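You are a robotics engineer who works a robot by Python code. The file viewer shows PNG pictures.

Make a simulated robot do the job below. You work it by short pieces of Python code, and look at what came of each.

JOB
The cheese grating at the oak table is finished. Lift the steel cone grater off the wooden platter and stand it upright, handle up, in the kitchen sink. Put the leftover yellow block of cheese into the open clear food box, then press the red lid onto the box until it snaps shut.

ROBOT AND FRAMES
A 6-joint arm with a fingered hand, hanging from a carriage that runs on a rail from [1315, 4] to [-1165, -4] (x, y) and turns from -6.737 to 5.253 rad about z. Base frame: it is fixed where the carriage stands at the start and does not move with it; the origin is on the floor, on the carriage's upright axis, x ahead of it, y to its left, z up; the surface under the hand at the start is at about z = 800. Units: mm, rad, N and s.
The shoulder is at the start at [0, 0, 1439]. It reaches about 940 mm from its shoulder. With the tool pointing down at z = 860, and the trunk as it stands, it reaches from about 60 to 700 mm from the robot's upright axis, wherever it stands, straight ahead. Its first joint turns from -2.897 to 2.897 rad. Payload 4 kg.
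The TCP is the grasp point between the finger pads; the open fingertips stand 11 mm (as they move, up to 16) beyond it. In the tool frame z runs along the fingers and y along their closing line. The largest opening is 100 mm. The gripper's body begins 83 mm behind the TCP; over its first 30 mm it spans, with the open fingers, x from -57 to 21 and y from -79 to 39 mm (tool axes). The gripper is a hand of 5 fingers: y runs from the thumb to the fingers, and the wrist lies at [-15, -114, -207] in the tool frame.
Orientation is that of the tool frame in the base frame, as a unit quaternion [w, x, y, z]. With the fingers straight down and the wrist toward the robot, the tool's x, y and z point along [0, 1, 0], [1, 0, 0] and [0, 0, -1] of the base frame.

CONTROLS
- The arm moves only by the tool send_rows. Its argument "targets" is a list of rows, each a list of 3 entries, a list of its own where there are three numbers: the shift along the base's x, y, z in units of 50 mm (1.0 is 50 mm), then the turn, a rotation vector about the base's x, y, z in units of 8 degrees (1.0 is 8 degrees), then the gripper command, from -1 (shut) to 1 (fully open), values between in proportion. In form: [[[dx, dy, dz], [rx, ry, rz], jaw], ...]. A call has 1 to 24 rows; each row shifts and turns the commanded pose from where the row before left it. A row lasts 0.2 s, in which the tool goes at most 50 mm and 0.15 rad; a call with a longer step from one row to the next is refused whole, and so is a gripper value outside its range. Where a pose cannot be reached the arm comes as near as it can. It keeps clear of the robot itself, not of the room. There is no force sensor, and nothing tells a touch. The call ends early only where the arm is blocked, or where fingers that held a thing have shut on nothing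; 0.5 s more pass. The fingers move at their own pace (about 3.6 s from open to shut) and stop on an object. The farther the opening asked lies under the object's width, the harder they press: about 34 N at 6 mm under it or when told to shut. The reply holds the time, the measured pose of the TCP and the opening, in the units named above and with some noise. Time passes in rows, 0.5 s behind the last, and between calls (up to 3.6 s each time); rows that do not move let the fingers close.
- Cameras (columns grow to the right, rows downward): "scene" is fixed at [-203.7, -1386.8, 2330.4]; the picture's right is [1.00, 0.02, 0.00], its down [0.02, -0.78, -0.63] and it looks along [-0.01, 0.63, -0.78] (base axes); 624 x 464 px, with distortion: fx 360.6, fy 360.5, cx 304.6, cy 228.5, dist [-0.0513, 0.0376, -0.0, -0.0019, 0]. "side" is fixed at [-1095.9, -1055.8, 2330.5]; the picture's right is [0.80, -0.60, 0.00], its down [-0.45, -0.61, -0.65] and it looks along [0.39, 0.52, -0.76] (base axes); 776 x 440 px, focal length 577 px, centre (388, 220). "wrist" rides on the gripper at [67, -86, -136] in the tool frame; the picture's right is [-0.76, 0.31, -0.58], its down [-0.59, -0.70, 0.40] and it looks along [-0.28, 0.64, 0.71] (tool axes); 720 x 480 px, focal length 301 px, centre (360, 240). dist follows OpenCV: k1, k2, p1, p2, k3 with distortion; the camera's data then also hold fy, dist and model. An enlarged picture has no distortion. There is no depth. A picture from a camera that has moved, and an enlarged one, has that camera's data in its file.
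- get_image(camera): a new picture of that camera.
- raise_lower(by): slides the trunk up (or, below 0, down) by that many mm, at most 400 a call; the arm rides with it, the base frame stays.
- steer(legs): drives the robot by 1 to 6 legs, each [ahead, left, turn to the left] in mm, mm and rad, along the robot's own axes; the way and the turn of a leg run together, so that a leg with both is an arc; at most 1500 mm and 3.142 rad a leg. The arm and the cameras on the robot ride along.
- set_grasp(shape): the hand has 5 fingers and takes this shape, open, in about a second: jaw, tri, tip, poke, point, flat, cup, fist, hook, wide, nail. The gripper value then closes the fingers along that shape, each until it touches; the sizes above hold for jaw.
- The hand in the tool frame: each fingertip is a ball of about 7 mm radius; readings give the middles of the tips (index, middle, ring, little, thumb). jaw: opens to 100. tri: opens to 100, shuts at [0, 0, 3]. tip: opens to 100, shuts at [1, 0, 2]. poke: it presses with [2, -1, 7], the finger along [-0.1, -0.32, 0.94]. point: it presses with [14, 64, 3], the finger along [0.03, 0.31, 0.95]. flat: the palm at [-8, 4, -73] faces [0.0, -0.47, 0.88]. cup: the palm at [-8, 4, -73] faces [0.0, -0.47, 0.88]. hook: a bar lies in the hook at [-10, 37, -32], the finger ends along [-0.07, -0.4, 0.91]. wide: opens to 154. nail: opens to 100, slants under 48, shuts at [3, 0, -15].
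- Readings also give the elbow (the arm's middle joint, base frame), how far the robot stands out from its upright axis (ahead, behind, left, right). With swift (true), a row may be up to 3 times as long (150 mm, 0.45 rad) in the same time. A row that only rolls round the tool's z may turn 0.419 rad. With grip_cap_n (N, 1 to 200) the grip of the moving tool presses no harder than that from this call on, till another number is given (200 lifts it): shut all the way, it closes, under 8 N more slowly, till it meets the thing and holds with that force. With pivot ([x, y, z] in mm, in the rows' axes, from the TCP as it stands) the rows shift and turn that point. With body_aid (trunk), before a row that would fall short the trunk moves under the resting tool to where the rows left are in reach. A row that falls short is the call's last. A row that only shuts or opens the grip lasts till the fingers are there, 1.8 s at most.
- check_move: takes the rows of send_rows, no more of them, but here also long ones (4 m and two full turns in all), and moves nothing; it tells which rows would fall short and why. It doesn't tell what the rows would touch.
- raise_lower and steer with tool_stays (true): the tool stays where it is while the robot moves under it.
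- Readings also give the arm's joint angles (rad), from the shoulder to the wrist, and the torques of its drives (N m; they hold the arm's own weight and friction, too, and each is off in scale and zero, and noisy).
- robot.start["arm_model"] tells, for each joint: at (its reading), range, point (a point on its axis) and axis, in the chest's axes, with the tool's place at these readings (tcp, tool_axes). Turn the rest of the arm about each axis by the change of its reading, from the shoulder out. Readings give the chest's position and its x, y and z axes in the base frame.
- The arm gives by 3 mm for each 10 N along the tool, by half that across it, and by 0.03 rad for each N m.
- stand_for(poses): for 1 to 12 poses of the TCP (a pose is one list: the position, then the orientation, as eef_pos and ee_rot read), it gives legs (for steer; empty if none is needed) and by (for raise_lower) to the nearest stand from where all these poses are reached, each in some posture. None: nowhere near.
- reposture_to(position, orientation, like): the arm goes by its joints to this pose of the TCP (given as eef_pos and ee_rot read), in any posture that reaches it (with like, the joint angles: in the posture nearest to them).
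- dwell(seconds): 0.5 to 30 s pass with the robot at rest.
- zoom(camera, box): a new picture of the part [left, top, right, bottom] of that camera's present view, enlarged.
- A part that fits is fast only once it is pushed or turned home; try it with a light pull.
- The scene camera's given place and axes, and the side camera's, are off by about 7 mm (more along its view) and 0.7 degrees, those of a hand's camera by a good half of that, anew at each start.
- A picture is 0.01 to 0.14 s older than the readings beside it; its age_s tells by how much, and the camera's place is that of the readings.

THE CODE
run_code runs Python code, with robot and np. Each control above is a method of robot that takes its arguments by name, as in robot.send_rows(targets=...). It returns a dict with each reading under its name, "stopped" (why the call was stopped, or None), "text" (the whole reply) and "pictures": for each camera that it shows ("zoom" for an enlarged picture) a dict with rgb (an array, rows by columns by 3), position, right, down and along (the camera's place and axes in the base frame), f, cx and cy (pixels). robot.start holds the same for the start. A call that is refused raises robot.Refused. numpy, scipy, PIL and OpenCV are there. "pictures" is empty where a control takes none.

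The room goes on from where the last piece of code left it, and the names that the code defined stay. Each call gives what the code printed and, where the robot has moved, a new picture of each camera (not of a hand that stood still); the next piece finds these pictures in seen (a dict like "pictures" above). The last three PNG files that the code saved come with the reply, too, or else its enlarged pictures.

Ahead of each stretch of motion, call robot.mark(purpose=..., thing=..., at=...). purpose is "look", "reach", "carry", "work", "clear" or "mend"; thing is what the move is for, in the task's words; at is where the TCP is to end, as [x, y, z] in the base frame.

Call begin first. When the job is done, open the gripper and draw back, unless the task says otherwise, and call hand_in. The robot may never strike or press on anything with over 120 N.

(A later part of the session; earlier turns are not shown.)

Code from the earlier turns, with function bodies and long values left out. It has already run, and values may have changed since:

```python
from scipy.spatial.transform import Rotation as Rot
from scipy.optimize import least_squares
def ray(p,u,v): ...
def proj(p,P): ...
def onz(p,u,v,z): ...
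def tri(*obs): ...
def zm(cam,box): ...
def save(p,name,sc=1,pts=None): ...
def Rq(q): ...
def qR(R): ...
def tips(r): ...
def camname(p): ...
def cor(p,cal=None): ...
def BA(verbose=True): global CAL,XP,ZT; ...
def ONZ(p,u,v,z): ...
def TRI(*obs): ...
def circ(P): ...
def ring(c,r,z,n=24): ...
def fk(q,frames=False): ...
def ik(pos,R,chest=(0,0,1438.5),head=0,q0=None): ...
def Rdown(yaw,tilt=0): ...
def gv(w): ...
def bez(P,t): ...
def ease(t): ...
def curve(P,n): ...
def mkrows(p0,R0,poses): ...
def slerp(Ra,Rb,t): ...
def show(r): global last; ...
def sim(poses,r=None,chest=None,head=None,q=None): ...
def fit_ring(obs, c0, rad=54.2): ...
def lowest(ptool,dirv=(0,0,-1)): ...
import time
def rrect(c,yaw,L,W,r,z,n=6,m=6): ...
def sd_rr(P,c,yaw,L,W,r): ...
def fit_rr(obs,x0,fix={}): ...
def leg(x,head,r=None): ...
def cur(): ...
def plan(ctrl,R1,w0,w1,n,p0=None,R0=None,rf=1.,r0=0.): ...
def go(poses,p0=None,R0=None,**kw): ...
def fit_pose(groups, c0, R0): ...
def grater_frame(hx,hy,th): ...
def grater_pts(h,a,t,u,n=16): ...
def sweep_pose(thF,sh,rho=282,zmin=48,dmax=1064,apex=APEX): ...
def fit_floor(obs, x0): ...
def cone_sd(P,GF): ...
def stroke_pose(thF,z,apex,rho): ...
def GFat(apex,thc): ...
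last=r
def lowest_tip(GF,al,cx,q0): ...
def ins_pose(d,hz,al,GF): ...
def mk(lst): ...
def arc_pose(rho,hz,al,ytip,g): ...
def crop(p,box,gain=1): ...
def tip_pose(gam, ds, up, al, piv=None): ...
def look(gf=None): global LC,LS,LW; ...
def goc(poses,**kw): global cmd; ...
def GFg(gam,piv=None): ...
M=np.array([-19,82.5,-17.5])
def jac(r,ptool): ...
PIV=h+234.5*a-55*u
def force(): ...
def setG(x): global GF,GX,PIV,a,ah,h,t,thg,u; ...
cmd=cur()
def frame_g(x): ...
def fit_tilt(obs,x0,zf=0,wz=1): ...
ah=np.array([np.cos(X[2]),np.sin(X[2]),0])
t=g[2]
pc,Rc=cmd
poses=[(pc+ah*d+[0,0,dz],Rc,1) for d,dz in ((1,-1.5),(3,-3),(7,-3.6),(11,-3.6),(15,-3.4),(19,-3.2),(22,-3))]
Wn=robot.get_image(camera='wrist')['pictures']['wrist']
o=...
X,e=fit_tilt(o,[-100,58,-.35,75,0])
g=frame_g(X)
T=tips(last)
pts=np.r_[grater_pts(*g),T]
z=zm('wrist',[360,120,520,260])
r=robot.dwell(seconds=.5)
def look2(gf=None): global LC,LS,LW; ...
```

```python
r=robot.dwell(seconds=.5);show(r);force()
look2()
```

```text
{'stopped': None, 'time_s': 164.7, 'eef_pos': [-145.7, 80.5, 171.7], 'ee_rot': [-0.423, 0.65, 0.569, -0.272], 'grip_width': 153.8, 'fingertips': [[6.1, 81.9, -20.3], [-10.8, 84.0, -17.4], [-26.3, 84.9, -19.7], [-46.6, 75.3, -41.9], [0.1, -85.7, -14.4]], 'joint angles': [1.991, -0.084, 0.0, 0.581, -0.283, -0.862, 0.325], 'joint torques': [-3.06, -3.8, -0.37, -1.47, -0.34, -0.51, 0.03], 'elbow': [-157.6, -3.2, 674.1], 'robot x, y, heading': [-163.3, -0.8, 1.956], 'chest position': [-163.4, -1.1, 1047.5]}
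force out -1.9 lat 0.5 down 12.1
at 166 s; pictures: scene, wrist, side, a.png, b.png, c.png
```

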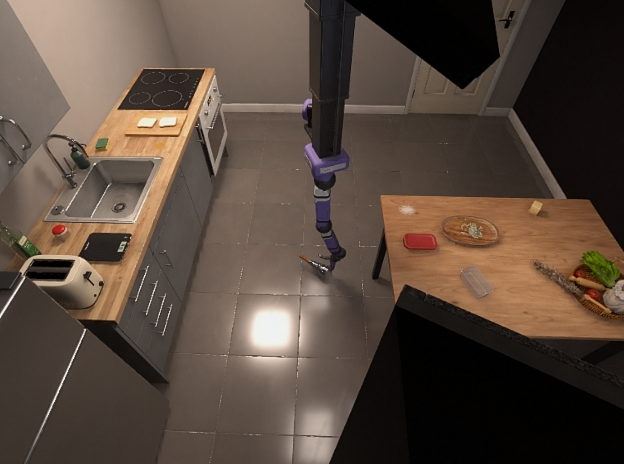

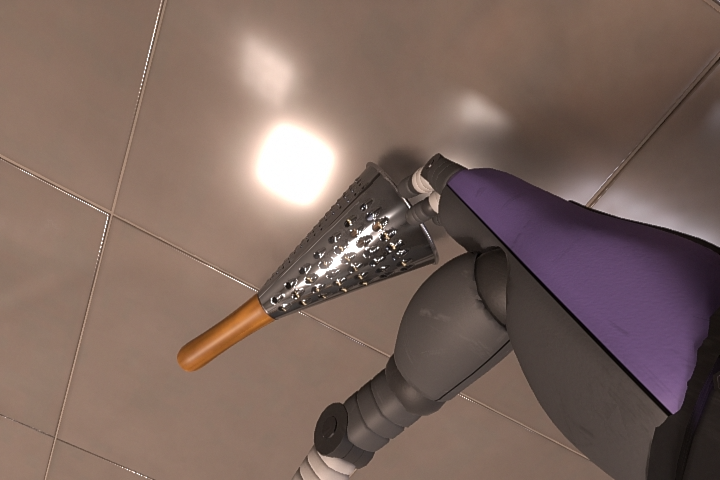

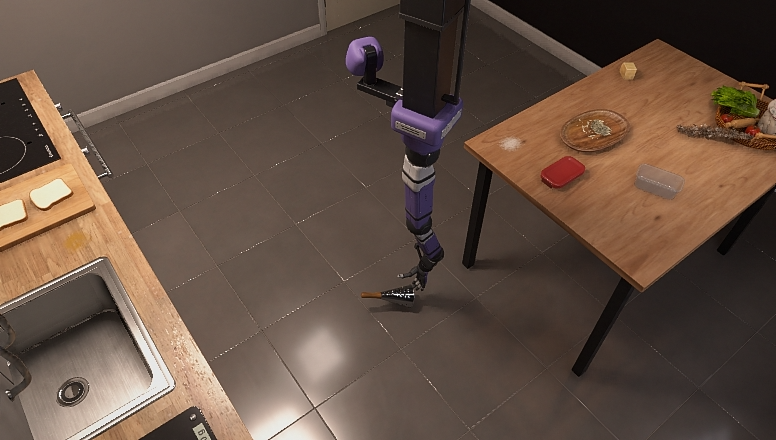

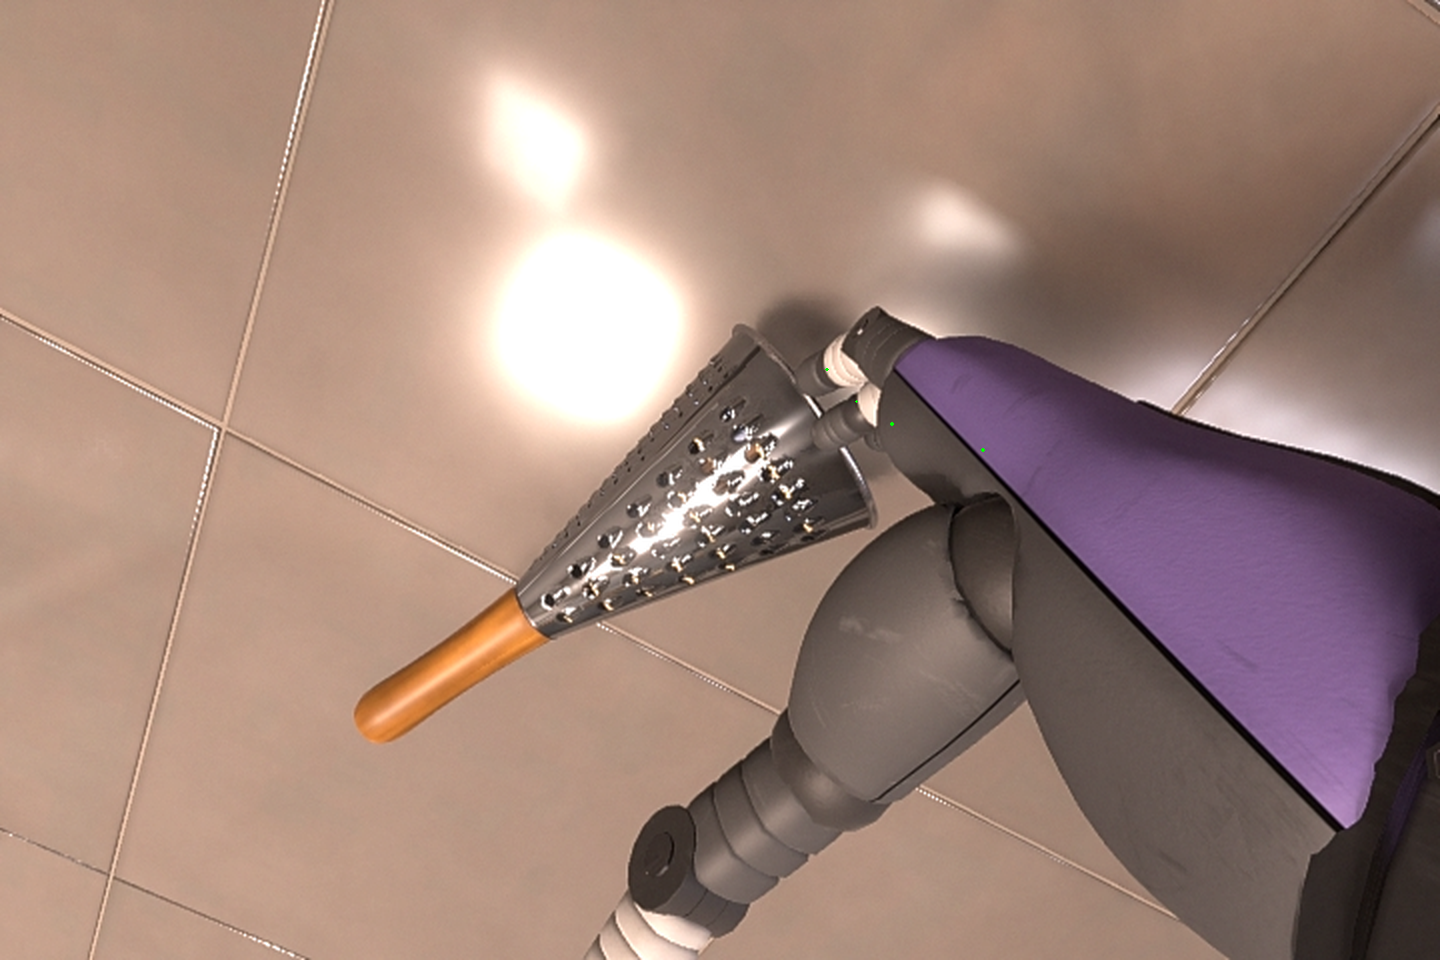

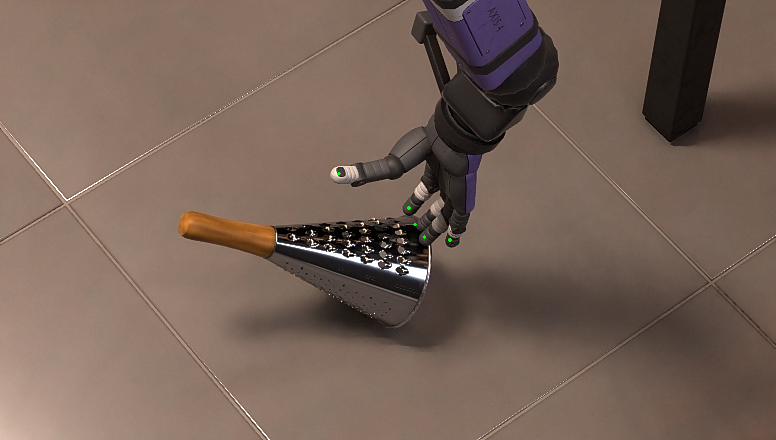

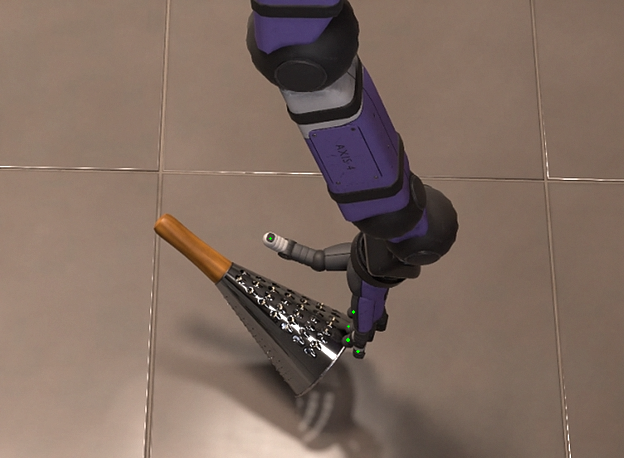

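```python
pc,Rc=cmd;m0=pc+Rc.apply(M);print(m0)
poses=[]
for k in ease(np.arange(1,11)/10):
    R=Rot.from_rotvec(-t*np.radians(11)*k)*Rc
    m=m0+ah*(-2*k)+[0,0,(77.5-m0[2])*k]
    poses.append((m-R.apply(M),R,1))
print(np.degrees(np.arccos(-poses[-1][1].apply([0,0,1])[2])));sim(poses[-2:])
assert np.degrees(np.arccos(-poses[-1][1].apply([0,0,1])[2]))<56
r=goc(poses);force()
look2()
```

```text
[-100.753   59.6    107.086]
50.97003615204536
[-164.   86.  134.] [ 1.75  0.02  0.    0.21 -0.21 -0.42  0.45] 1.3 [-118.    8.  677.] [-83.  32. 351.]
[-165.   86.  132.] [ 1.73  0.02  0.    0.21 -0.2  -0.4   0.47] 2.2 [-120.    9.  677.] [-86.  33. 351.]
{'stopped': None, 'time_s': 168.4, 'eef_pos': [-163.8, 85.1, 135.0], 'ee_rot': [-0.361, 0.679, 0.593, -0.238], 'grip_width': 153.7, 'fingertips': [[6.1, 81.9, -20.3], [-11.0, 84.7, -15.3], [-26.3, 84.9, -19.7], [-46.6, 75.3, -41.9], [0.1, -85.7, -14.4]], 'joint angles': [1.752, 0.044, 0.0, 0.166, -0.202, -0.391, 0.435], 'joint torques': [-2.19, 1.03, -0.16, -1.0, -0.7, -0.14, -0.05], 'elbow': [-112.5, 7.5, 678.9], 'robot x, y, heading': [-163.4, -0.8, 1.956], 'chest position': [-164.5, 0.0, 1047.7]}
force out 2.5 lat -8.7 down -66.8
at 169 s; pictures: scene, wrist, side, a.png, b.png, c.png
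```

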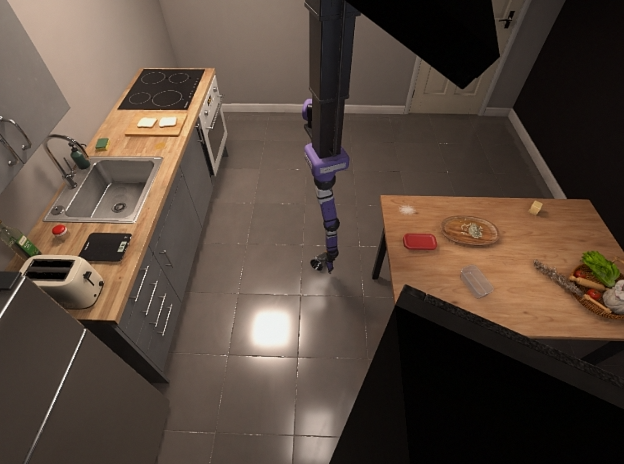

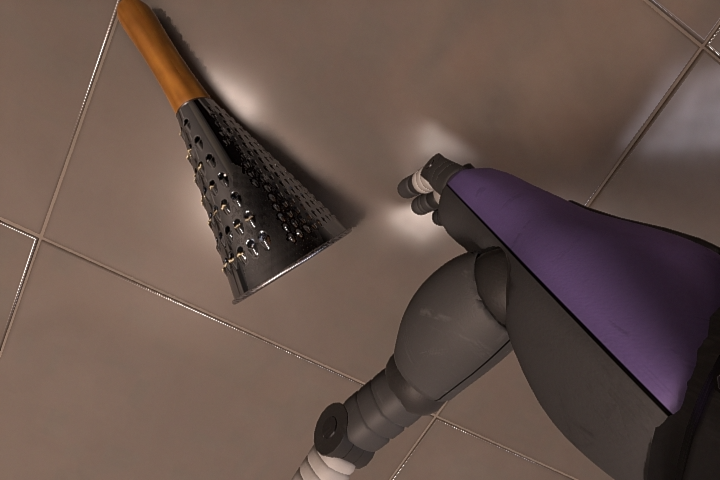

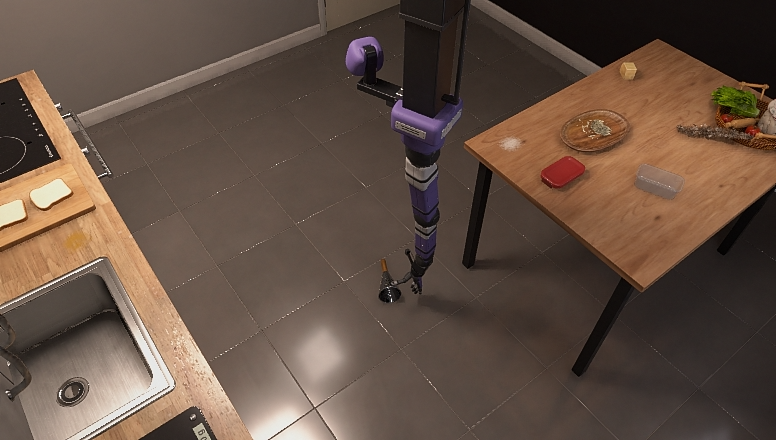

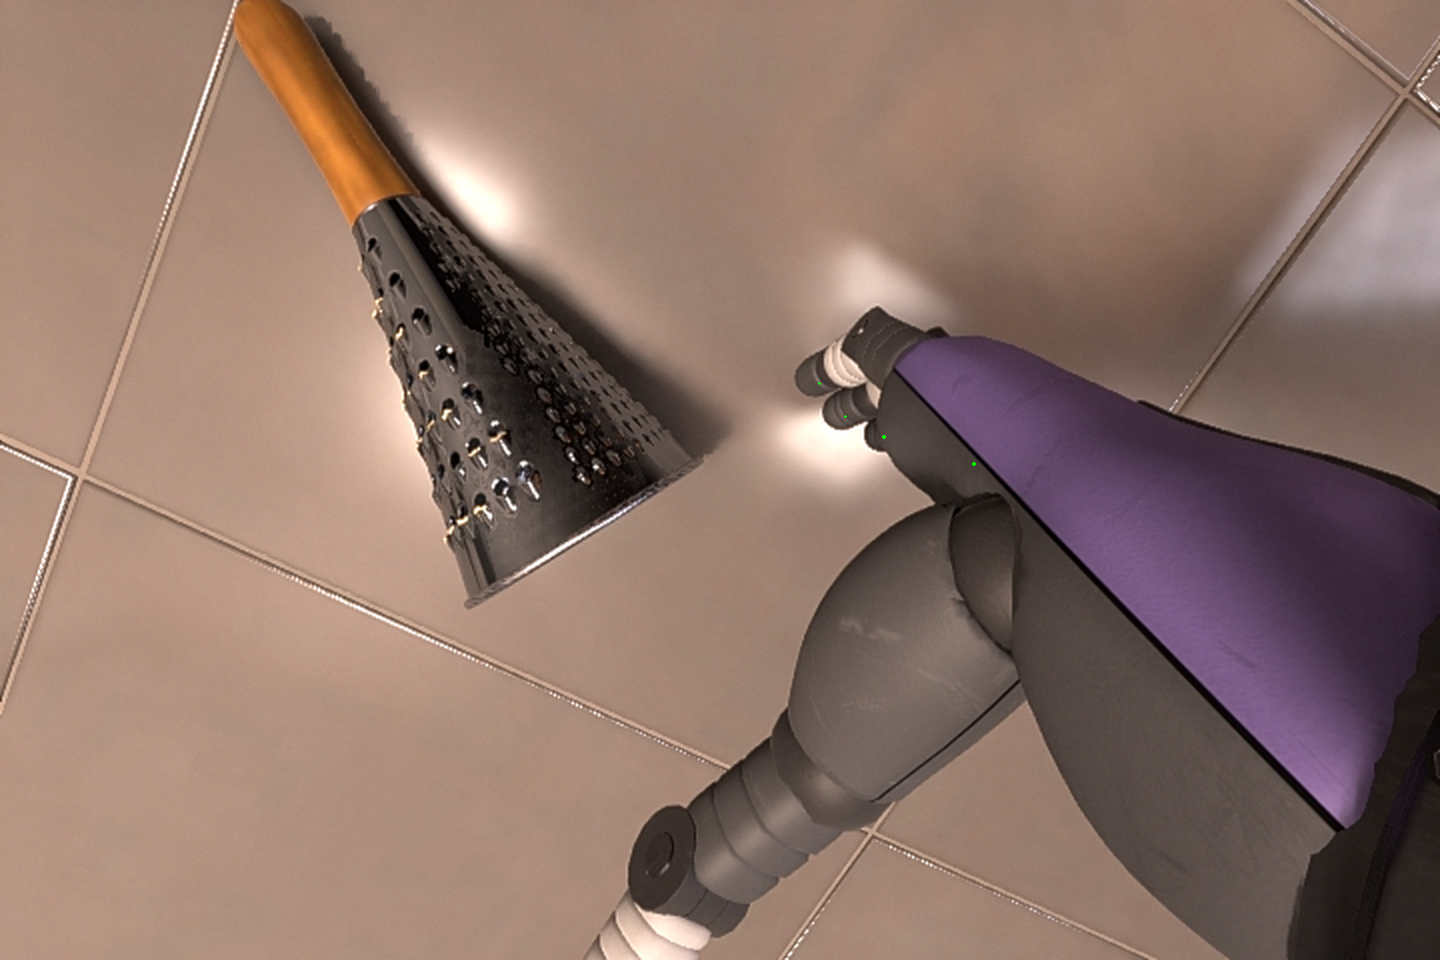

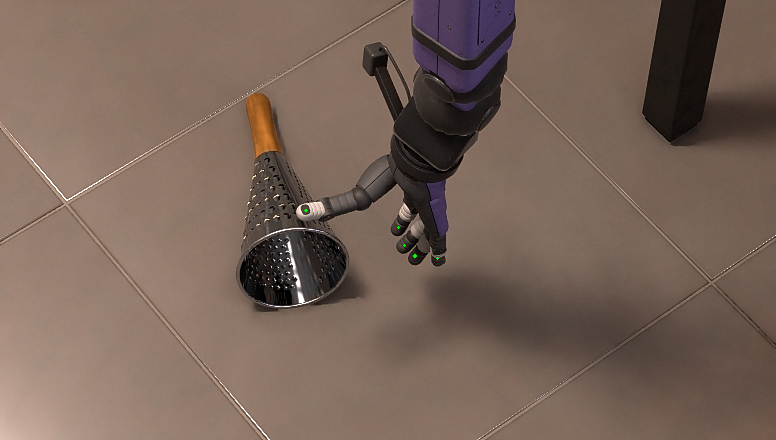

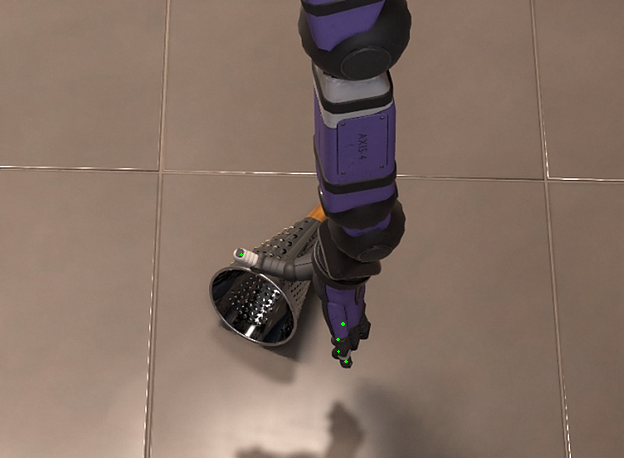

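```python
look2()
try:
    import numba; print('numba')
except Exception as e: print(e)
```

```text
No module named 'numba'
at 169 s; pictures: a.png, b.png, c.png
```

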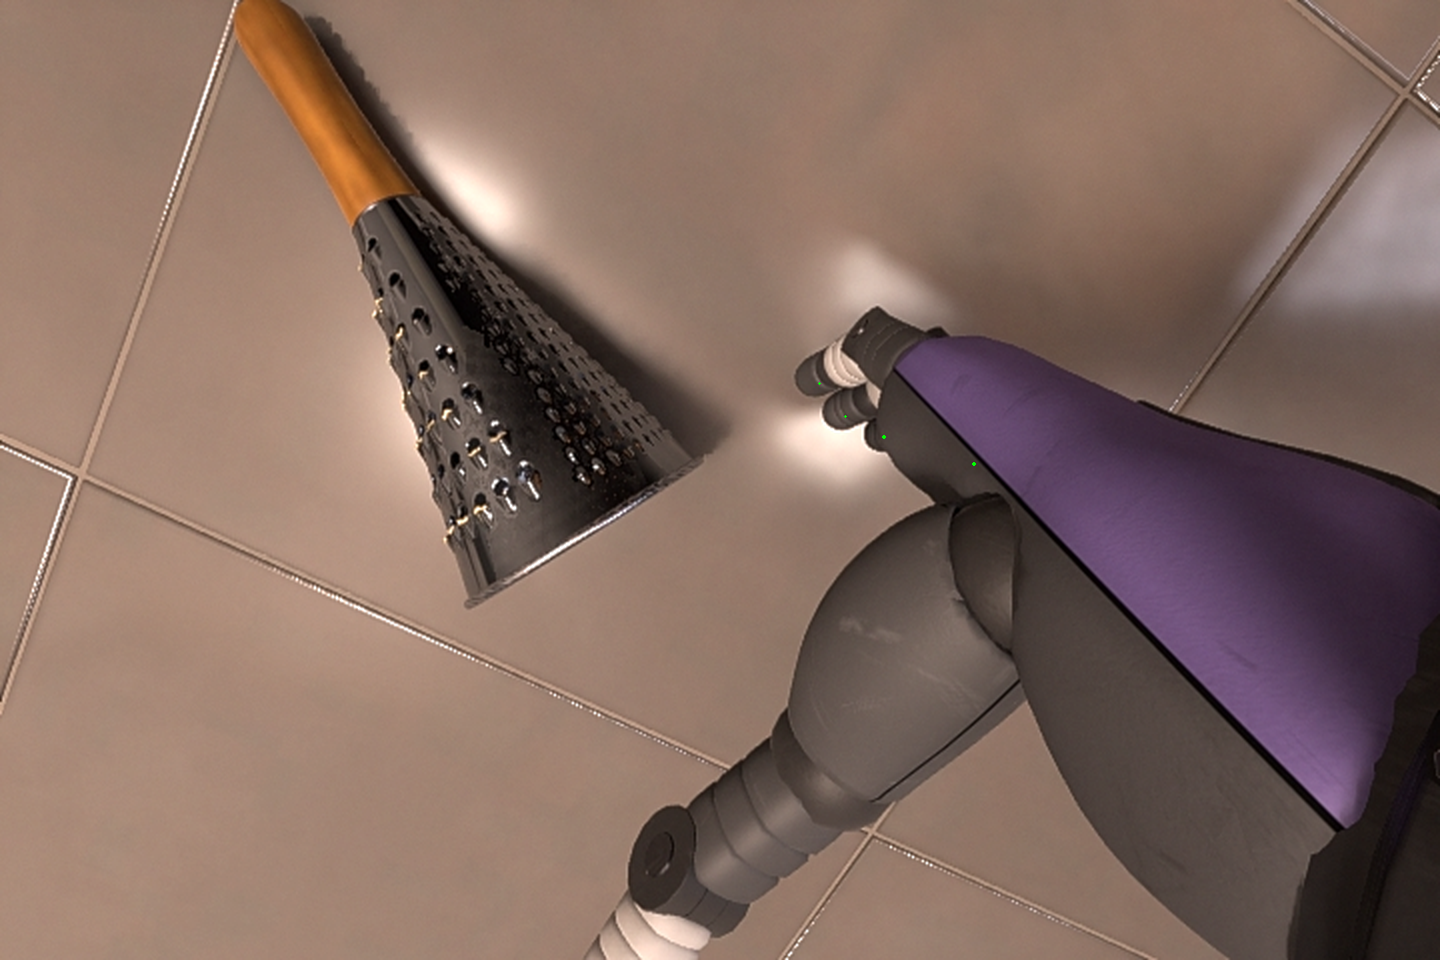

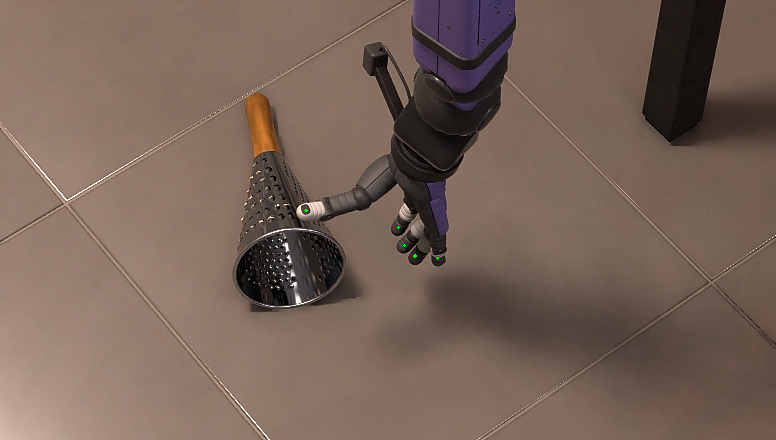

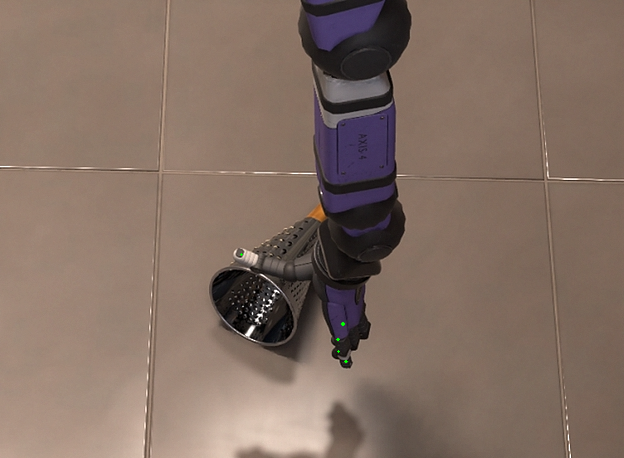

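```python
o=[(LW,'rim',u_/2,v_/2) for u_,v_ in [(467,605),(560,549),(640,498),(705,456)]]+[(LW,'end',133,11),(LW,'collar',192,103),(LS,'end',259,103),(LS,'rim',234,272),(LS,'rim',290,229),(LS,'rim',344,263),(LS,'rim',290,307),(LC,'rim',210,290),(LC,'rim',270,345),(LC,'rim',297,322)]
x,e=fit_floor(o,[-60,320,-2.15]);print(x,np.degrees(x[2]),e);setG(x);print(PIV)
def cr(a,b): return np.stack([a[...,1]*b[...,2]-a[...,2]*b[...,1],a[...,2]*b[...,0]-a[...,0]*b[...,2],a[...,0]*b[...,1]-a[...,1]*b[...,0]],-1)
def dot(a,b): return (a*b).sum(-1,keepdims=True)
def simstroke(paths,N=80,T=2.0,g0=85,seed=0,ds0=3,thumb_lat=.03):
    rng=np.random.default_rng(seed);K=len(paths);rep=lambda v:np.concatenate([v]*K);n=N*K
    hc=rep(rng.uniform(.06,.11,(N,1)));m=rep(rng.uniform(.15,.25,(N,1)));mu=rep(rng.uniform(.6,1.1,(N,1)))[:,None];muf=rep(rng.uniform(.27,.35,(N,1)))[:,None]
    It=m*.058**2;Ia=m*.032**2
    g=np.radians(g0+rep(rng.normal(0,2,N)));yaw=rep(rng.normal(0,.04,N))
    ahh=np.c_[np.cos(yaw),np.sin(yaw),0*yaw];Z=np.array([0,0,1.])
    uu=ahh*np.cos(g)[:,None]+Z*np.sin(g)[:,None];A=-ahh*np.sin(g)[:,None]+Z*np.cos(g)[:,None]
    X=.055*uu+hc*A;V=np.zeros((n,3));L=np.zeros((n,3))
    ds=rep(rng.normal(ds0,1.5,(N,1)))/1e3
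    M0=uu*(.110+.0066-.267*np.maximum(ds-.001,0))+A*ds+rep(rng.normal(0,.002,(N,1)))*[0,1,0]
    off=np.array([[0,.008,0],[0,-.008,0],[.002,.025,.007],[.007,.008,.005],[.007,-.008,.005],[-.08,thumb_lat,.148]])
    jit=rep(rng.normal(0,1,(N,6,3))*[.0012,.0005,.0007]);jit[:,3:5]=jit[:,0:2];off=off+jit
    press=rep(rng.uniform(.001,.003,(N,1)));tau=rep(rng.uniform(.04,.08,(N,1)))
    S=np.zeros((n,8,3));dt=3e-4;y1=np.zeros((n,3));y2=np.zeros((n,3));done=np.zeros(n,bool);fmax=np.zeros(n);gmin=np.full(n,100.)
    ts=np.arange(0,T+.3,dt);U=np.stack([np.stack([np.interp(ts,.3+.2*np.arange(len(p)+1),np.r_[0,np.array(p,float)[:,j]]) for j in range(3)],-1) for p in paths],1)
    kn=np.array([2500]*6+[30000,10000.])[None,:,None];kt=np.array([900]*6+[15000,5000.])[None,:,None];cn=np.array([4]*6+[25,8.])[None,:,None]
    MU=np.concatenate([np.repeat(mu,6,1),np.repeat(muf,2,1)],1);Fp=None
    e=np.array([-.039,.146]);el=np.linalg.norm(e);e/=el
    for i,tt in enumerate(ts):
        y1+=(np.repeat(U[i],N,0)-y1)*dt/tau;y2+=(y1-y2)*dt/tau
        Mp=M0+np.c_[y2[:,0],0*y2[:,0],y2[:,1]]/1e3-press*min(1,tt/.03)*Z
        F=Mp[:,None]+off;al=np.radians(62+y2[:,2]);F[:,5,0]=Mp[:,0]-.168*np.cos(al);F[:,5,2]=Mp[:,2]+.168*np.sin(al)
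        Fv=0*F if Fp is None else (F-Fp)/dt;Fp=F
        W=L/It+A*dot(L,A)*(1/Ia-1/It);B=X-hc*A
        d=F-B[:,None];z=dot(d,A[:,None]);rv=d-z*A[:,None];rr=np.sqrt(dot(rv,rv));rv=rv/rr
        s=np.clip((rr-.055)*e[0]+z*e[1],0,el);cr_=.055+s*e[0];cz=s*e[1]
        hi=z>.146;cr_=np.where(hi,.013,cr_);cz=np.where(hi,np.minimum(z,.234),cz)
        lo=(z<0)&(rr<.055);cr_=np.where(lo,rr,cr_);cz=np.where(lo,0,cz)
        dr=rr-cr_;dz=z-cz;dist=np.sqrt(dr*dr+dz*dz)+1e-9;nn=-(dr*rv+dz*A[:,None])/dist;pen=.007-dist;CP=B[:,None]+cr_*rv+cz*A[:,None]
        dn=-(Z-A*A[:,2:]);dn/=np.sqrt(dot(dn,dn))+1e-9;P1=B+.055*dn;P2=B+.228*A-.012*Z
        CP=np.concatenate([CP,P1[:,None],P2[:,None]],1);nn=np.concatenate([nn,np.broadcast_to(Z,(n,2,3))],1);pen=np.concatenate([pen,-P1[:,None,2:],-P2[:,None,2:]],1)
        rc=CP-X[:,None];vr=V[:,None]+cr(W[:,None],rc);vr[:,:6]-=Fv
        vn=dot(vr,nn);fn=np.maximum(kn*pen-cn*vn,0)*(pen>0);vt=vr-vn*nn
        S=S-dot(S,nn)*nn+vt*dt;ftv=-kt*S-.7*cn*vt;sc=np.minimum(1,MU*fn/(np.sqrt(dot(ftv,ftv))+1e-12));ftv*=sc;S=np.where(sc<1,-ftv/kt,S)
        Fc=fn*nn+ftv;fmax=np.maximum(fmax,fn[:,:6,0].sum(1)*~done)
        act=~done[:,None]
        V=(V+(Fc.sum(1)/m-9.81*Z)*dt)*act;L=(L+cr(rc,Fc).sum(1)*dt)*act
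        if tt<.25: V*=.99;L*=.99
        W=L/It+A*dot(L,A)*(1/Ia-1/It);X=X+V*dt;A=A+cr(W,A)*dt;A/=np.sqrt(dot(A,A))
        gam=np.degrees(np.arccos(A[:,2]));gmin=np.minimum(gmin,gam);done|=gam<15
    for k,p in enumerate(paths):
        sl=slice(k*N,(k+1)*N);hh=hc[sl,0];d_=done[sl]
        print(p,'ok %.2f'%d_.mean(),[round(d_[(hh>a_)&(hh<=a_+.017)].mean(),2) for a_ in (.059,.076,.093)],'F',np.percentile(fmax[sl],90).round(),'gmin fail',np.median(gmin[sl][~d_]).round() if (~d_).any() else None)
ret=lambda x:[(x+30,-28,-3),(x+70,-10,3),(x+110,10,8)]
paths=[[(20,-5,-2),(30,-20,-6),(30,-39,-9)]+ret(30),
[(25,-10,-4),(30,-39,-9)]+ret(30),
[(25,-10,-4),(30,-39,-9),(30,-39,-9)]+ret(30),
[(25,-10,-4),(55,-39,-9),(55,-39,-9)]+ret(55),
[(25,-8,-4),(10,-39,-9),(10,-39,-9)]+ret(10),
[(25,-8,-4),(10,-39,-9),(-15,-39,-9)]+ret(-15),
[(15,-3,-4),(25,-39,-9),(25,-39,-9)]+ret(25),
[(15,-3,-4),(15,-39,-9),(0,-39,-9)]+ret(0),
[(10,-2,0),(20,-5,-1),(28,-10,-2),(30,-18,-4),(30,-26,-6),(30,-33,-8),(30,-39,-9),(30,-39,-9)]+ret(30)]
t0=time.time();simstroke(paths,N=60,T=2.4);print(time.time()-t0)
```

```text
[-78.596 330.738  -2.072   2.177] -118.70543539810154 2.5
[-194.126  119.767   -2.61 ]
[(20, -5, -2), (30, -20, -6), (30, -39, -9), (60, -28, -3), (100, -10, 3), (140, 10, 8)] ok 0.05 [np.float64(0.06), np.float64(0.1), np.float64(0.0)] F 45.0 gmin fail 71.0
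[(25, -10, -4), (30, -39, -9), (60, -28, -3), (100, -10, 3), (140, 10, 8)] ok 0.03 [np.float64(0.11), np.float64(0.0), np.float64(0.0)] F 46.0 gmin fail 73.0
[(25, -10, -4), (30, -39, -9), (30, -39, -9), (60, -28, -3), (100, -10, 3), (140, 10, 8)] ok 0.03 [np.float64(0.11), np.float64(0.0), np.float64(0.0)] F 46.0 gmin fail 73.0
[(25, -10, -4), (55, -39, -9), (55, -39, -9), (85, -28, -3), (125, -10, 3), (165, 10, 8)] ok 0.15 [np.float64(0.28), np.float64(0.19), np.float64(0.0)] F 45.0 gmin fail 73.0
[(25, -8, -4), (10, -39, -9), (10, -39, -9), (40, -28, -3), (80, -10, 3), (120, 10, 8)] ok 0.00 [np.float64(0.0), np.float64(0.0), np.float64(0.0)] F 47.0 gmin fail 74.0
[(25, -8, -4), (10, -39, -9), (-15, -39, -9), (15, -28, -3), (55, -10, 3), (95, 10, 8)] ok 0.00 [np.float64(0.0), np.float64(0.0), np.float64(0.0)] F 47.0 gmin fail 74.0
[(15, -3, -4), (25, -39, -9), (25, -39, -9), (55, -28, -3), (95, -10, 3), (135, 10, 8)] ok 0.00 [np.float64(0.0), np.float64(0.0), np.float64(0.0)] F 48.0 gmin fail 76.0
[(15, -3, -4), (15, -39, -9), (0, -39, -9), (30, -28, -3), (70, -10, 3), (110, 10, 8)] ok 0.00 [np.float64(0.0), np.float64(0.0), np.float64(0.0)] F 48.0 gmin fail 77.0
[(10, -2, 0), (20, -5, -1), (28, -10, -2), (30, -18, -4), (30, -26, -6), (30, -33, -8), (30, -39, -9), (30, -39, -9), (60, -28, -3), (100, -10, 3), (140, 10, 8)] ok 0.03 [np.float64(0.11), np.float64(0.0), np.float64(0.0)] F 44.0 gmin fail 68.0
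10.877922058105469
at 169 s; pictures: none, as the robot has not moved
```

```python
def arcp(gs,rads,g0=86.5,R0=116.):
    p=[(round((R0+dr)*np.cos(np.radians(g))-R0*np.cos(np.radians(g0)),1),round(max(-40,(R0+dr)*np.sin(np.radians(g))-R0*np.sin(np.radians(g0))),1),round(-9*min(1,(g0-g)/45))) for g,dr in zip(gs,rads)]
    return p+[(p[-1][0]+35,-32,-5),(p[-1][0]+75,-15,2),(p[-1][0]+110,10,8)]
paths=[arcp([75,58,40],[0,0,0]),arcp([75,58,40],[1,0,-2]),arcp([75,58,40],[0,-2,-5]),arcp([63,40],[2,0]),arcp([63,40],[0,-3]),
arcp([80,72,63,52,40],[1,0,0,-1,-3]),arcp([80,72,63,52,40],[0,-1,-2,-3,-5]),arcp([82,77,72,66,60,54,47,40],[0,0,0,-1,-1,-2,-2,-3])]
for ds0 in (3,7,14):
    print(ds0);simstroke(paths,N=60,T=2.6,ds0=ds0)
```

```text
3
[(np.float64(22.9), np.float64(-3.7), -2), (np.float64(54.4), np.float64(-17.4), -6), (np.float64(81.8), -40, -9), (np.float64(116.8), -32, -5), (np.float64(156.8), -15, 2), (np.float64(191.8), 10, 8)] ok 0.12 [np.float64(0.39), np.float64(0.0), np.float64(0.0)] F 18.0 gmin fail 46.0
[(np.float64(23.2), np.float64(-2.8), -2), (np.float64(54.4), np.float64(-17.4), -6), (np.float64(80.2), -40, -9), (np.float64(115.2), -32, -5), (np.float64(155.2), -15, 2), (np.float64(190.2), 10, 8)] ok 0.20 [np.float64(0.5), np.float64(0.14), np.float64(0.0)] F 16.0 gmin fail 45.0
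[(np.float64(22.9), np.float64(-3.7), -2), (np.float64(53.3), np.float64(-19.1), -6), (np.float64(77.9), -40, -9), (np.float64(112.9), -32, -5), (np.float64(152.9), -15, 2), (np.float64(187.9), 10, 8)] ok 0.17 [np.float64(0.33), np.float64(0.19), np.float64(0.0)] F 22.0 gmin fail 48.0
[(np.float64(46.5), np.float64(-10.6), -5), (np.float64(81.8), -40, -9), (np.float64(116.8), -32, -5), (np.float64(156.8), -15, 2), (np.float64(191.8), 10, 8)] ok 0.25 [np.float64(0.44), np.float64(0.33), np.float64(0.0)] F 19.0 gmin fail 46.0
[(np.float64(45.6), np.float64(-12.4), -5), (np.float64(79.5), -40, -9), (np.float64(114.5), -32, -5), (np.float64(154.5), -15, 2), (np.float64(189.5), 10, 8)] ok 0.22 [np.float64(0.39), np.float64(0.29), np.float64(0.0)] F 23.0 gmin fail 48.0
[(np.float64(13.2), np.float64(-0.6), -1), (np.float64(28.8), np.float64(-5.5), -3), (np.float64(45.6), np.float64(-12.4), -5), (np.float64(63.7), np.float64(-25.2), -7), (np.float64(79.5), -40, -9), (np.float64(114.5), -32, -5), (np.float64(154.5), -15, 2), (np.float64(189.5), 10, 8)] ok 0.15 [np.float64(0.39), np.float64(0.1), np.float64(0.0)] F 17.0 gmin fail 46.0
[(np.float64(13.1), np.float64(-1.5), -1), (np.float64(28.5), np.float64(-6.4), -3), (np.float64(44.7), np.float64(-14.2), -5), (np.float64(62.5), np.float64(-26.7), -7), (np.float64(77.9), -40, -9), (np.float64(112.9), -32, -5), (np.float64(152.9), -15, 2), (np.float64(187.9), 10, 8)] ok 0.13 [np.float64(0.33), np.float64(0.1), np.float64(0.0)] F 23.0 gmin fail 46.0
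[(np.float64(9.1), np.float64(-0.9), -1), (np.float64(19.0), np.float64(-2.8), -2), (np.float64(28.8), np.float64(-5.5), -3), (np.float64(39.7), np.float64(-10.7), -4), (np.float64(50.4), np.float64(-16.2), -5), (np.float64(59.9), np.float64(-23.6), -6), (np.float64(70.7), np.float64(-32.4), -8), (np.float64(79.5), -40, -9), (np.float64(114.5), -32, -5), (np.float64(154.5), -15, 2), (np.float64(189.5), 10, 8)] ok 0.08 [np.float64(0.28), np.float64(0.0), np.float64(0.0)] F 18.0 gmin fail 44.0
7
[(np.float64(22.9), np.float64(-3.7), -2), (np.float64(54.4), np.float64(-17.4), -6), (np.float64(81.8), -40, -9), (np.float64(116.8), -32, -5), (np.float64(156.8), -15, 2), (np.float64(191.8), 10, 8)] ok 0.25 [np.float64(0.44), np.float64(0.24), np.float64(0.1)] F 27.0 gmin fail 42.0
[(np.float64(23.2), np.float64(-2.8), -2), (np.float64(54.4), np.float64(-17.4), -6), (np.float64(80.2), -40, -9), (np.float64(115.2), -32, -5), (np.float64(155.2), -15, 2), (np.float64(190.2), 10, 8)] ok 0.40 [np.float64(0.78), np.float64(0.38), np.float64(0.1)] F 26.0 gmin fail 41.0
[(np.float64(22.9), np.float64(-3.7), -2), (np.float64(53.3), np.float64(-19.1), -6), (np.float64(77.9), -40, -9), (np.float64(112.9), -32, -5), (np.float64(152.9), -15, 2), (np.float64(187.9), 10, 8)] ok 0.13 [np.float64(0.33), np.float64(0.1), np.float64(0.0)] F 33.0 gmin fail 45.0
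[(np.float64(46.5), np.float64(-10.6), -5), (np.float64(81.8), -40, -9), (np.float64(116.8), -32, -5), (np.float64(156.8), -15, 2), (np.float64(191.8), 10, 8)] ok 0.53 [np.float64(0.83), np.float64(0.57), np.float64(0.24)] F 27.0 gmin fail 41.0
[(np.float64(45.6), np.float64(-12.4), -5), (np.float64(79.5), -40, -9), (np.float64(114.5), -32, -5), (np.float64(154.5), -15, 2), (np.float64(189.5), 10, 8)] ok 0.35 [np.float64(0.56), np.float64(0.38), np.float64(0.14)] F 33.0 gmin fail 45.0
[(np.float64(13.2), np.float64(-0.6), -1), (np.float64(28.8), np.float64(-5.5), -3), (np.float64(45.6), np.float64(-12.4), -5), (np.float64(63.7), np.float64(-25.2), -7), (np.float64(79.5), -40, -9), (np.float64(114.5), -32, -5), (np.float64(154.5), -15, 2), (np.float64(189.5), 10, 8)] ok 0.38 [np.float64(0.83), np.float64(0.38), np.float64(0.0)] F 24.0 gmin fail 38.0
[(np.float64(13.1), np.float64(-1.5), -1), (np.float64(28.5), np.float64(-6.4), -3), (np.float64(44.7), np.float64(-14.2), -5), (np.float64(62.5), np.float64(-26.7), -7), (np.float64(77.9), -40, -9), (np.float64(112.9), -32, -5), (np.float64(152.9), -15, 2), (np.float64(187.9), 10, 8)] ok 0.13 [np.float64(0.33), np.float64(0.1), np.float64(0.0)] F 31.0 gmin fail 44.0
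[(np.float64(9.1), np.float64(-0.9), -1), (np.float64(19.0), np.float64(-2.8), -2), (np.float64(28.8), np.float64(-5.5), -3), (np.float64(39.7), np.float64(-10.7), -4), (np.float64(50.4), np.float64(-16.2), -5), (np.float64(59.9), np.float64(-23.6), -6), (np.float64(70.7), np.float64(-32.4), -8), (np.float64(79.5), -40, -9), (np.float64(114.5), -32, -5), (np.float64(154.5), -15, 2), (np.float64(189.5), 10, 8)] ok 0.18 [np.float64(0.5), np.float64(0.1), np.float64(0.0)] F 25.0 gmin fail 40.0
14
[(np.float64(22.9), np.float64(-3.7), -2), (np.float64(54.4), np.float64(-17.4), -6), (np.float64(81.8), -40, -9), (np.float64(116.8), -32, -5), (np.float64(156.8), -15, 2), (np.float64(191.8), 10, 8)] ok 0.45 [np.float64(0.83), np.float64(0.33), np.float64(0.24)] F 59.0 gmin fail 42.0
[(np.float64(23.2), np.float64(-2.8), -2), (np.float64(54.4), np.float64(-17.4), -6), (np.float64(80.2), -40, -9), (np.float64(115.2), -32, -5), (np.float64(155.2), -15, 2), (np.float64(190.2), 10, 8)] ok 0.43 [np.float64(0.83), np.float64(0.29), np.float64(0.24)] F 60.0 gmin fail 42.0
[(np.float64(22.9), np.float64(-3.7), -2), (np.float64(53.3), np.float64(-19.1), -6), (np.float64(77.9), -40, -9), (np.float64(112.9), -32, -5), (np.float64(152.9), -15, 2), (np.float64(187.9), 10, 8)] ok 0.43 [np.float64(0.67), np.float64(0.48), np.float64(0.19)] F 62.0 gmin fail 42.0
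[(np.float64(46.5), np.float64(-10.6), -5), (np.float64(81.8), -40, -9), (np.float64(116.8), -32, -5), (np.float64(156.8), -15, 2), (np.float64(191.8), 10, 8)] ok 0.63 [np.float64(0.89), np.float64(0.62), np.float64(0.43)] F 56.0 gmin fail 43.0
[(np.float64(45.6), np.float64(-12.4), -5), (np.float64(79.5), -40, -9), (np.float64(114.5), -32, -5), (np.float64(154.5), -15, 2), (np.float64(189.5), 10, 8)] ok 0.52 [np.float64(0.78), np.float64(0.48), np.float64(0.33)] F 62.0 gmin fail 43.0
[(np.float64(13.2), np.float64(-0.6), -1), (np.float64(28.8), np.float64(-5.5), -3), (np.float64(45.6), np.float64(-12.4), -5), (np.float64(63.7), np.float64(-25.2), -7), (np.float64(79.5), -40, -9), (np.float64(114.5), -32, -5), (np.float64(154.5), -15, 2), (np.float64(189.5), 10, 8)] ok 0.28 [np.float64(0.44), np.float64(0.33), np.float64(0.1)] F 53.0 gmin fail 41.0
[(np.float64(13.1), np.float64(-1.5), -1), (np.float64(28.5), np.float64(-6.4), -3), (np.float64(44.7), np.float64(-14.2), -5), (np.float64(62.5), np.float64(-26.7), -7), (np.float64(77.9), -40, -9), (np.float64(112.9), -32, -5), (np.float64(152.9), -15, 2), (np.float64(187.9), 10, 8)] ok 0.15 [np.float64(0.5), np.float64(0.0), np.float64(0.0)] F 60.0 gmin fail 42.0
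[(np.float64(9.1), np.float64(-0.9), -1), (np.float64(19.0), np.float64(-2.8), -2), (np.float64(28.8), np.float64(-5.5), -3), (np.float64(39.7), np.float64(-10.7), -4), (np.float64(50.4), np.float64(-16.2), -5), (np.float64(59.9), np.float64(-23.6), -6), (np.float64(70.7), np.float64(-32.4), -8), (np.float64(79.5), -40, -9), (np.float64(114.5), -32, -5), (np.float64(154.5), -15, 2), (np.float64(189.5), 10, 8)] ok 0.08 [np.float64(0.22), np.float64(0.05), np.float64(0.0)] F 53.0 gmin fail 43.0
at 169 s; pictures: none, as the robot has not moved
```

```python
def simstroke(paths,N=80,T=2.0,g0=85,seed=0,ds0=3,flat=False,hr=(.06,.11),prs=(.001,.003)):
    rng=np.random.default_rng(seed);K=len(paths);rep=lambda v:np.concatenate([v]*K);n=N*K
    hc=rep(np.linspace(*hr,N)[:,None]);m=rep(rng.uniform(.15,.25,(N,1)));mu=rep(rng.uniform(.6,1.1,(N,1)))[:,None];muf=rep(rng.uniform(.27,.35,(N,1)))[:,None]
    It=m*.058**2;Ia=m*.032**2
    g=np.radians(g0+rep(rng.normal(0,1.2,N)));yaw=rep(rng.normal(0,.03,N))
    ahh=np.c_[np.cos(yaw),np.sin(yaw),0*yaw];Z=np.array([0,0,1.])
    uu=ahh*np.cos(g)[:,None]+Z*np.sin(g)[:,None];A=-ahh*np.sin(g)[:,None]+Z*np.cos(g)[:,None]
    X=.055*uu+hc*A;V=np.zeros((n,3));L=np.zeros((n,3))
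    ds=rep(rng.normal(ds0,1.5,(N,1)))/1e3
    M0=uu*(.110+.0066-.267*np.maximum(ds-.001,0))+A*ds+rep(rng.normal(0,.002,(N,1)))*[0,1,0]
    if flat: off=np.array([[0,.009,0],[0,-.009,0],[.002,.027,.009],[0,.3,.148]]);js=[.0012,.0005,.0004]
    else: off=np.array([[0,.008,0],[0,-.008,0],[.002,.025,.007],[-.08,.03,.148]]);js=[.0012,.0005,.0007]
    off=off+rep(rng.normal(0,1,(N,4,3))*js)
    press=rep(rng.uniform(*prs,(N,1)));tau=rep(rng.uniform(.04,.08,(N,1)))
    S=np.zeros((n,6,3));dt=4e-4;y1=np.zeros((n,3));y2=np.zeros((n,3));done=np.zeros(n,bool);fmax=np.zeros(n);gmin=np.full(n,100.)
    ts=np.arange(0,T+.2,dt);U=np.stack([np.stack([np.interp(ts,.2+.2*np.arange(len(p)+1),np.r_[0,np.array(p,float)[:,j]]) for j in range(3)],-1) for p in paths],1)
    kf=4000 if flat else 2500
    kn=np.array([kf]*4+[30000,10000.])[None,:,None];kt=np.array([700]*4+[15000,5000.])[None,:,None];cn=np.array([4]*4+[25,8.])[None,:,None]
    MU=np.concatenate([np.repeat(mu,4,1),np.repeat(muf,2,1)],1);Fp=None
    e=np.array([-.039,.146]);el=np.linalg.norm(e);e/=el
    for i,tt in enumerate(ts):
        y1+=(np.repeat(U[i],N,0)-y1)*dt/tau;y2+=(y1-y2)*dt/tau
        Mp=M0+np.c_[y2[:,0],0*y2[:,0],y2[:,1]]/1e3-press*min(1,tt/.03)*Z
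        F=Mp[:,None]+off;al=np.radians(62+y2[:,2]);F[:,3,0]=Mp[:,0]-.168*np.cos(al);F[:,3,2]=Mp[:,2]+.168*np.sin(al)
        Fv=0*F if Fp is None else (F-Fp)/dt;Fp=F
        W=L/It+A*dot(L,A)*(1/Ia-1/It);B=X-hc*A
        d=F-B[:,None];z=dot(d,A[:,None]);rv=d-z*A[:,None];rr=np.sqrt(dot(rv,rv));rv=rv/rr
        s=np.clip((rr-.055)*e[0]+z*e[1],0,el);cr_=.055+s*e[0];cz=s*e[1]
        hi=z>.146;cr_=np.where(hi,.013,cr_);cz=np.where(hi,np.minimum(z,.234),cz)
        lo=(z<0)&(rr<.055);cr_=np.where(lo,rr,cr_);cz=np.where(lo,0,cz)
        dr=rr-cr_;dz=z-cz;dist=np.sqrt(dr*dr+dz*dz)+1e-9;nn=-(dr*rv+dz*A[:,None])/dist;pen=.007-dist;CP=B[:,None]+cr_*rv+cz*A[:,None]
        dn=-(Z-A*A[:,2:]);dn/=np.sqrt(dot(dn,dn))+1e-9;P1=B+.055*dn;P2=B+.228*A-.012*Z
        CP=np.concatenate([CP,P1[:,None],P2[:,None]],1);nn=np.concatenate([nn,np.broadcast_to(Z,(n,2,3))],1);pen=np.concatenate([pen,-P1[:,None,2:],-P2[:,None,2:]],1)
        rc=CP-X[:,None];vr=V[:,None]+cr(W[:,None],rc);vr[:,:4]-=Fv
        vn=dot(vr,nn);fn=np.maximum(kn*pen-cn*vn,0)*(pen>0);vt=vr-vn*nn
        S=S-dot(S,nn)*nn+vt*dt;ftv=-kt*S-.7*cn*vt;sc=np.minimum(1,MU*fn/(np.sqrt(dot(ftv,ftv))+1e-12));ftv*=sc;S=np.where(sc<1,-ftv/kt,S)
        Fc=fn*nn+ftv;fmax=np.maximum(fmax,fn[:,:4,0].sum(1)*~done)
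        act=~done[:,None]
        V=(V+(Fc.sum(1)/m-9.81*Z)*dt)*act;L=(L+cr(rc,Fc).sum(1)*dt)*act
        if tt<.18: V*=.985;L*=.985
        W=L/It+A*dot(L,A)*(1/Ia-1/It);X=X+V*dt;A=A+cr(W,A)*dt;A/=np.sqrt(dot(A,A))
        gam=np.degrees(np.arccos(A[:,2]));gmin=np.minimum(gmin,gam);done|=gam<15
    return done.reshape(K,N),fmax.reshape(K,N),gmin.reshape(K,N)
import itertools
def arcp(gs,rads,zmin,ds0,g0=85):
    R0=np.hypot(116.6-.267*(ds0-1),ds0);f0=g0+np.degrees(ds0/R0)
    p=[(float(round((R0+dr)*np.cos(np.radians(g))-R0*np.cos(np.radians(f0)),1)),float(round(max(zmin,(R0+dr)*np.sin(np.radians(g))-R0*np.sin(np.radians(f0))),1)),round(-9*min(1,(f0-g)/45))) for g,dr in zip(gs,rads)]
    return p+[(p[-1][0]+45,zmin+3,-5),(p[-1][0]+90,-20,2),(p[-1][0]+110,10,8)]
t0=time.time()
for flat,zmin,ge in ((False,-40,40),(True,-51,33)):
    cands=[([g1,ge],[r1,r2]) for g1 in (75,68,60) for r1 in (0,2,4) for r2 in (-4,1,6)]+[([76,58,ge],[r1,r2,r3]) for r1,r2,r3 in ((1,0,-2),(1,2,2),(2,1,-3),(1,1,1))]
    for ds0 in (4,8):
        d,f,gm=simstroke([arcp(g,r_,zmin,ds0) for g,r_ in cands],N=36,T=1.5,ds0=ds0,flat=flat,prs=(.0008,.002))
        print('flat',flat,'ds',ds0,round(time.time()-t0))
        for k in np.argsort(-d.mean(1))[:5]: print('  ',cands[k],d[k].mean().round(2),d[k].reshape(3,-1).mean(1).round(2),np.percentile(f[k],90).round())
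```

```text
flat False ds 4 7
   ([75, 40], [0, -4]) 0.72 [1.   0.58 0.58] 29.0
   ([75, 40], [0, 1]) 0.69 [1.   0.5  0.58] 27.0
   ([75, 40], [2, -4]) 0.64 [0.75 0.5  0.67] 25.0
   ([75, 40], [2, 1]) 0.64 [0.75 0.5  0.67] 23.0
   ([75, 40], [0, 6]) 0.58 [1.   0.33 0.42] 22.0
flat False ds 8 15
   ([75, 40], [0, 6]) 0.81 [0.92 0.75 0.75] 26.0
   ([75, 40], [0, -4]) 0.78 [0.92 0.83 0.58] 32.0
   ([75, 40], [0, 1]) 0.75 [0.92 0.75 0.58] 32.0
   ([75, 40], [2, -4]) 0.72 [0.83 0.67 0.67] 31.0
   ([75, 40], [2, 1]) 0.72 [0.83 0.67 0.67] 28.0
flat True ds 4 22
   ([75, 33], [0, 1]) 0.86 [1.   0.83 0.75] 43.0
   ([75, 33], [0, 6]) 0.86 [1.   0.75 0.83] 38.0
   ([75, 33], [0, -4]) 0.83 [1.   0.75 0.75] 46.0
   ([75, 33], [2, -4]) 0.83 [1.   0.67 0.83] 40.0
   ([75, 33], [2, 1]) 0.83 [1.   0.67 0.83] 37.0
flat True ds 8 29
   ([75, 33], [0, 1]) 0.94 [1.   1.   0.83] 48.0
   ([75, 33], [0, -4]) 0.92 [1.   1.   0.75] 50.0
   ([75, 33], [0, 6]) 0.92 [1.   1.   0.75] 42.0
   ([75, 33], [2, 6]) 0.89 [0.92 0.92 0.83] 36.0
   ([75, 33], [2, -4]) 0.86 [0.92 1.   0.67] 45.0
at 169 s; pictures: none, as the robot has not moved
```

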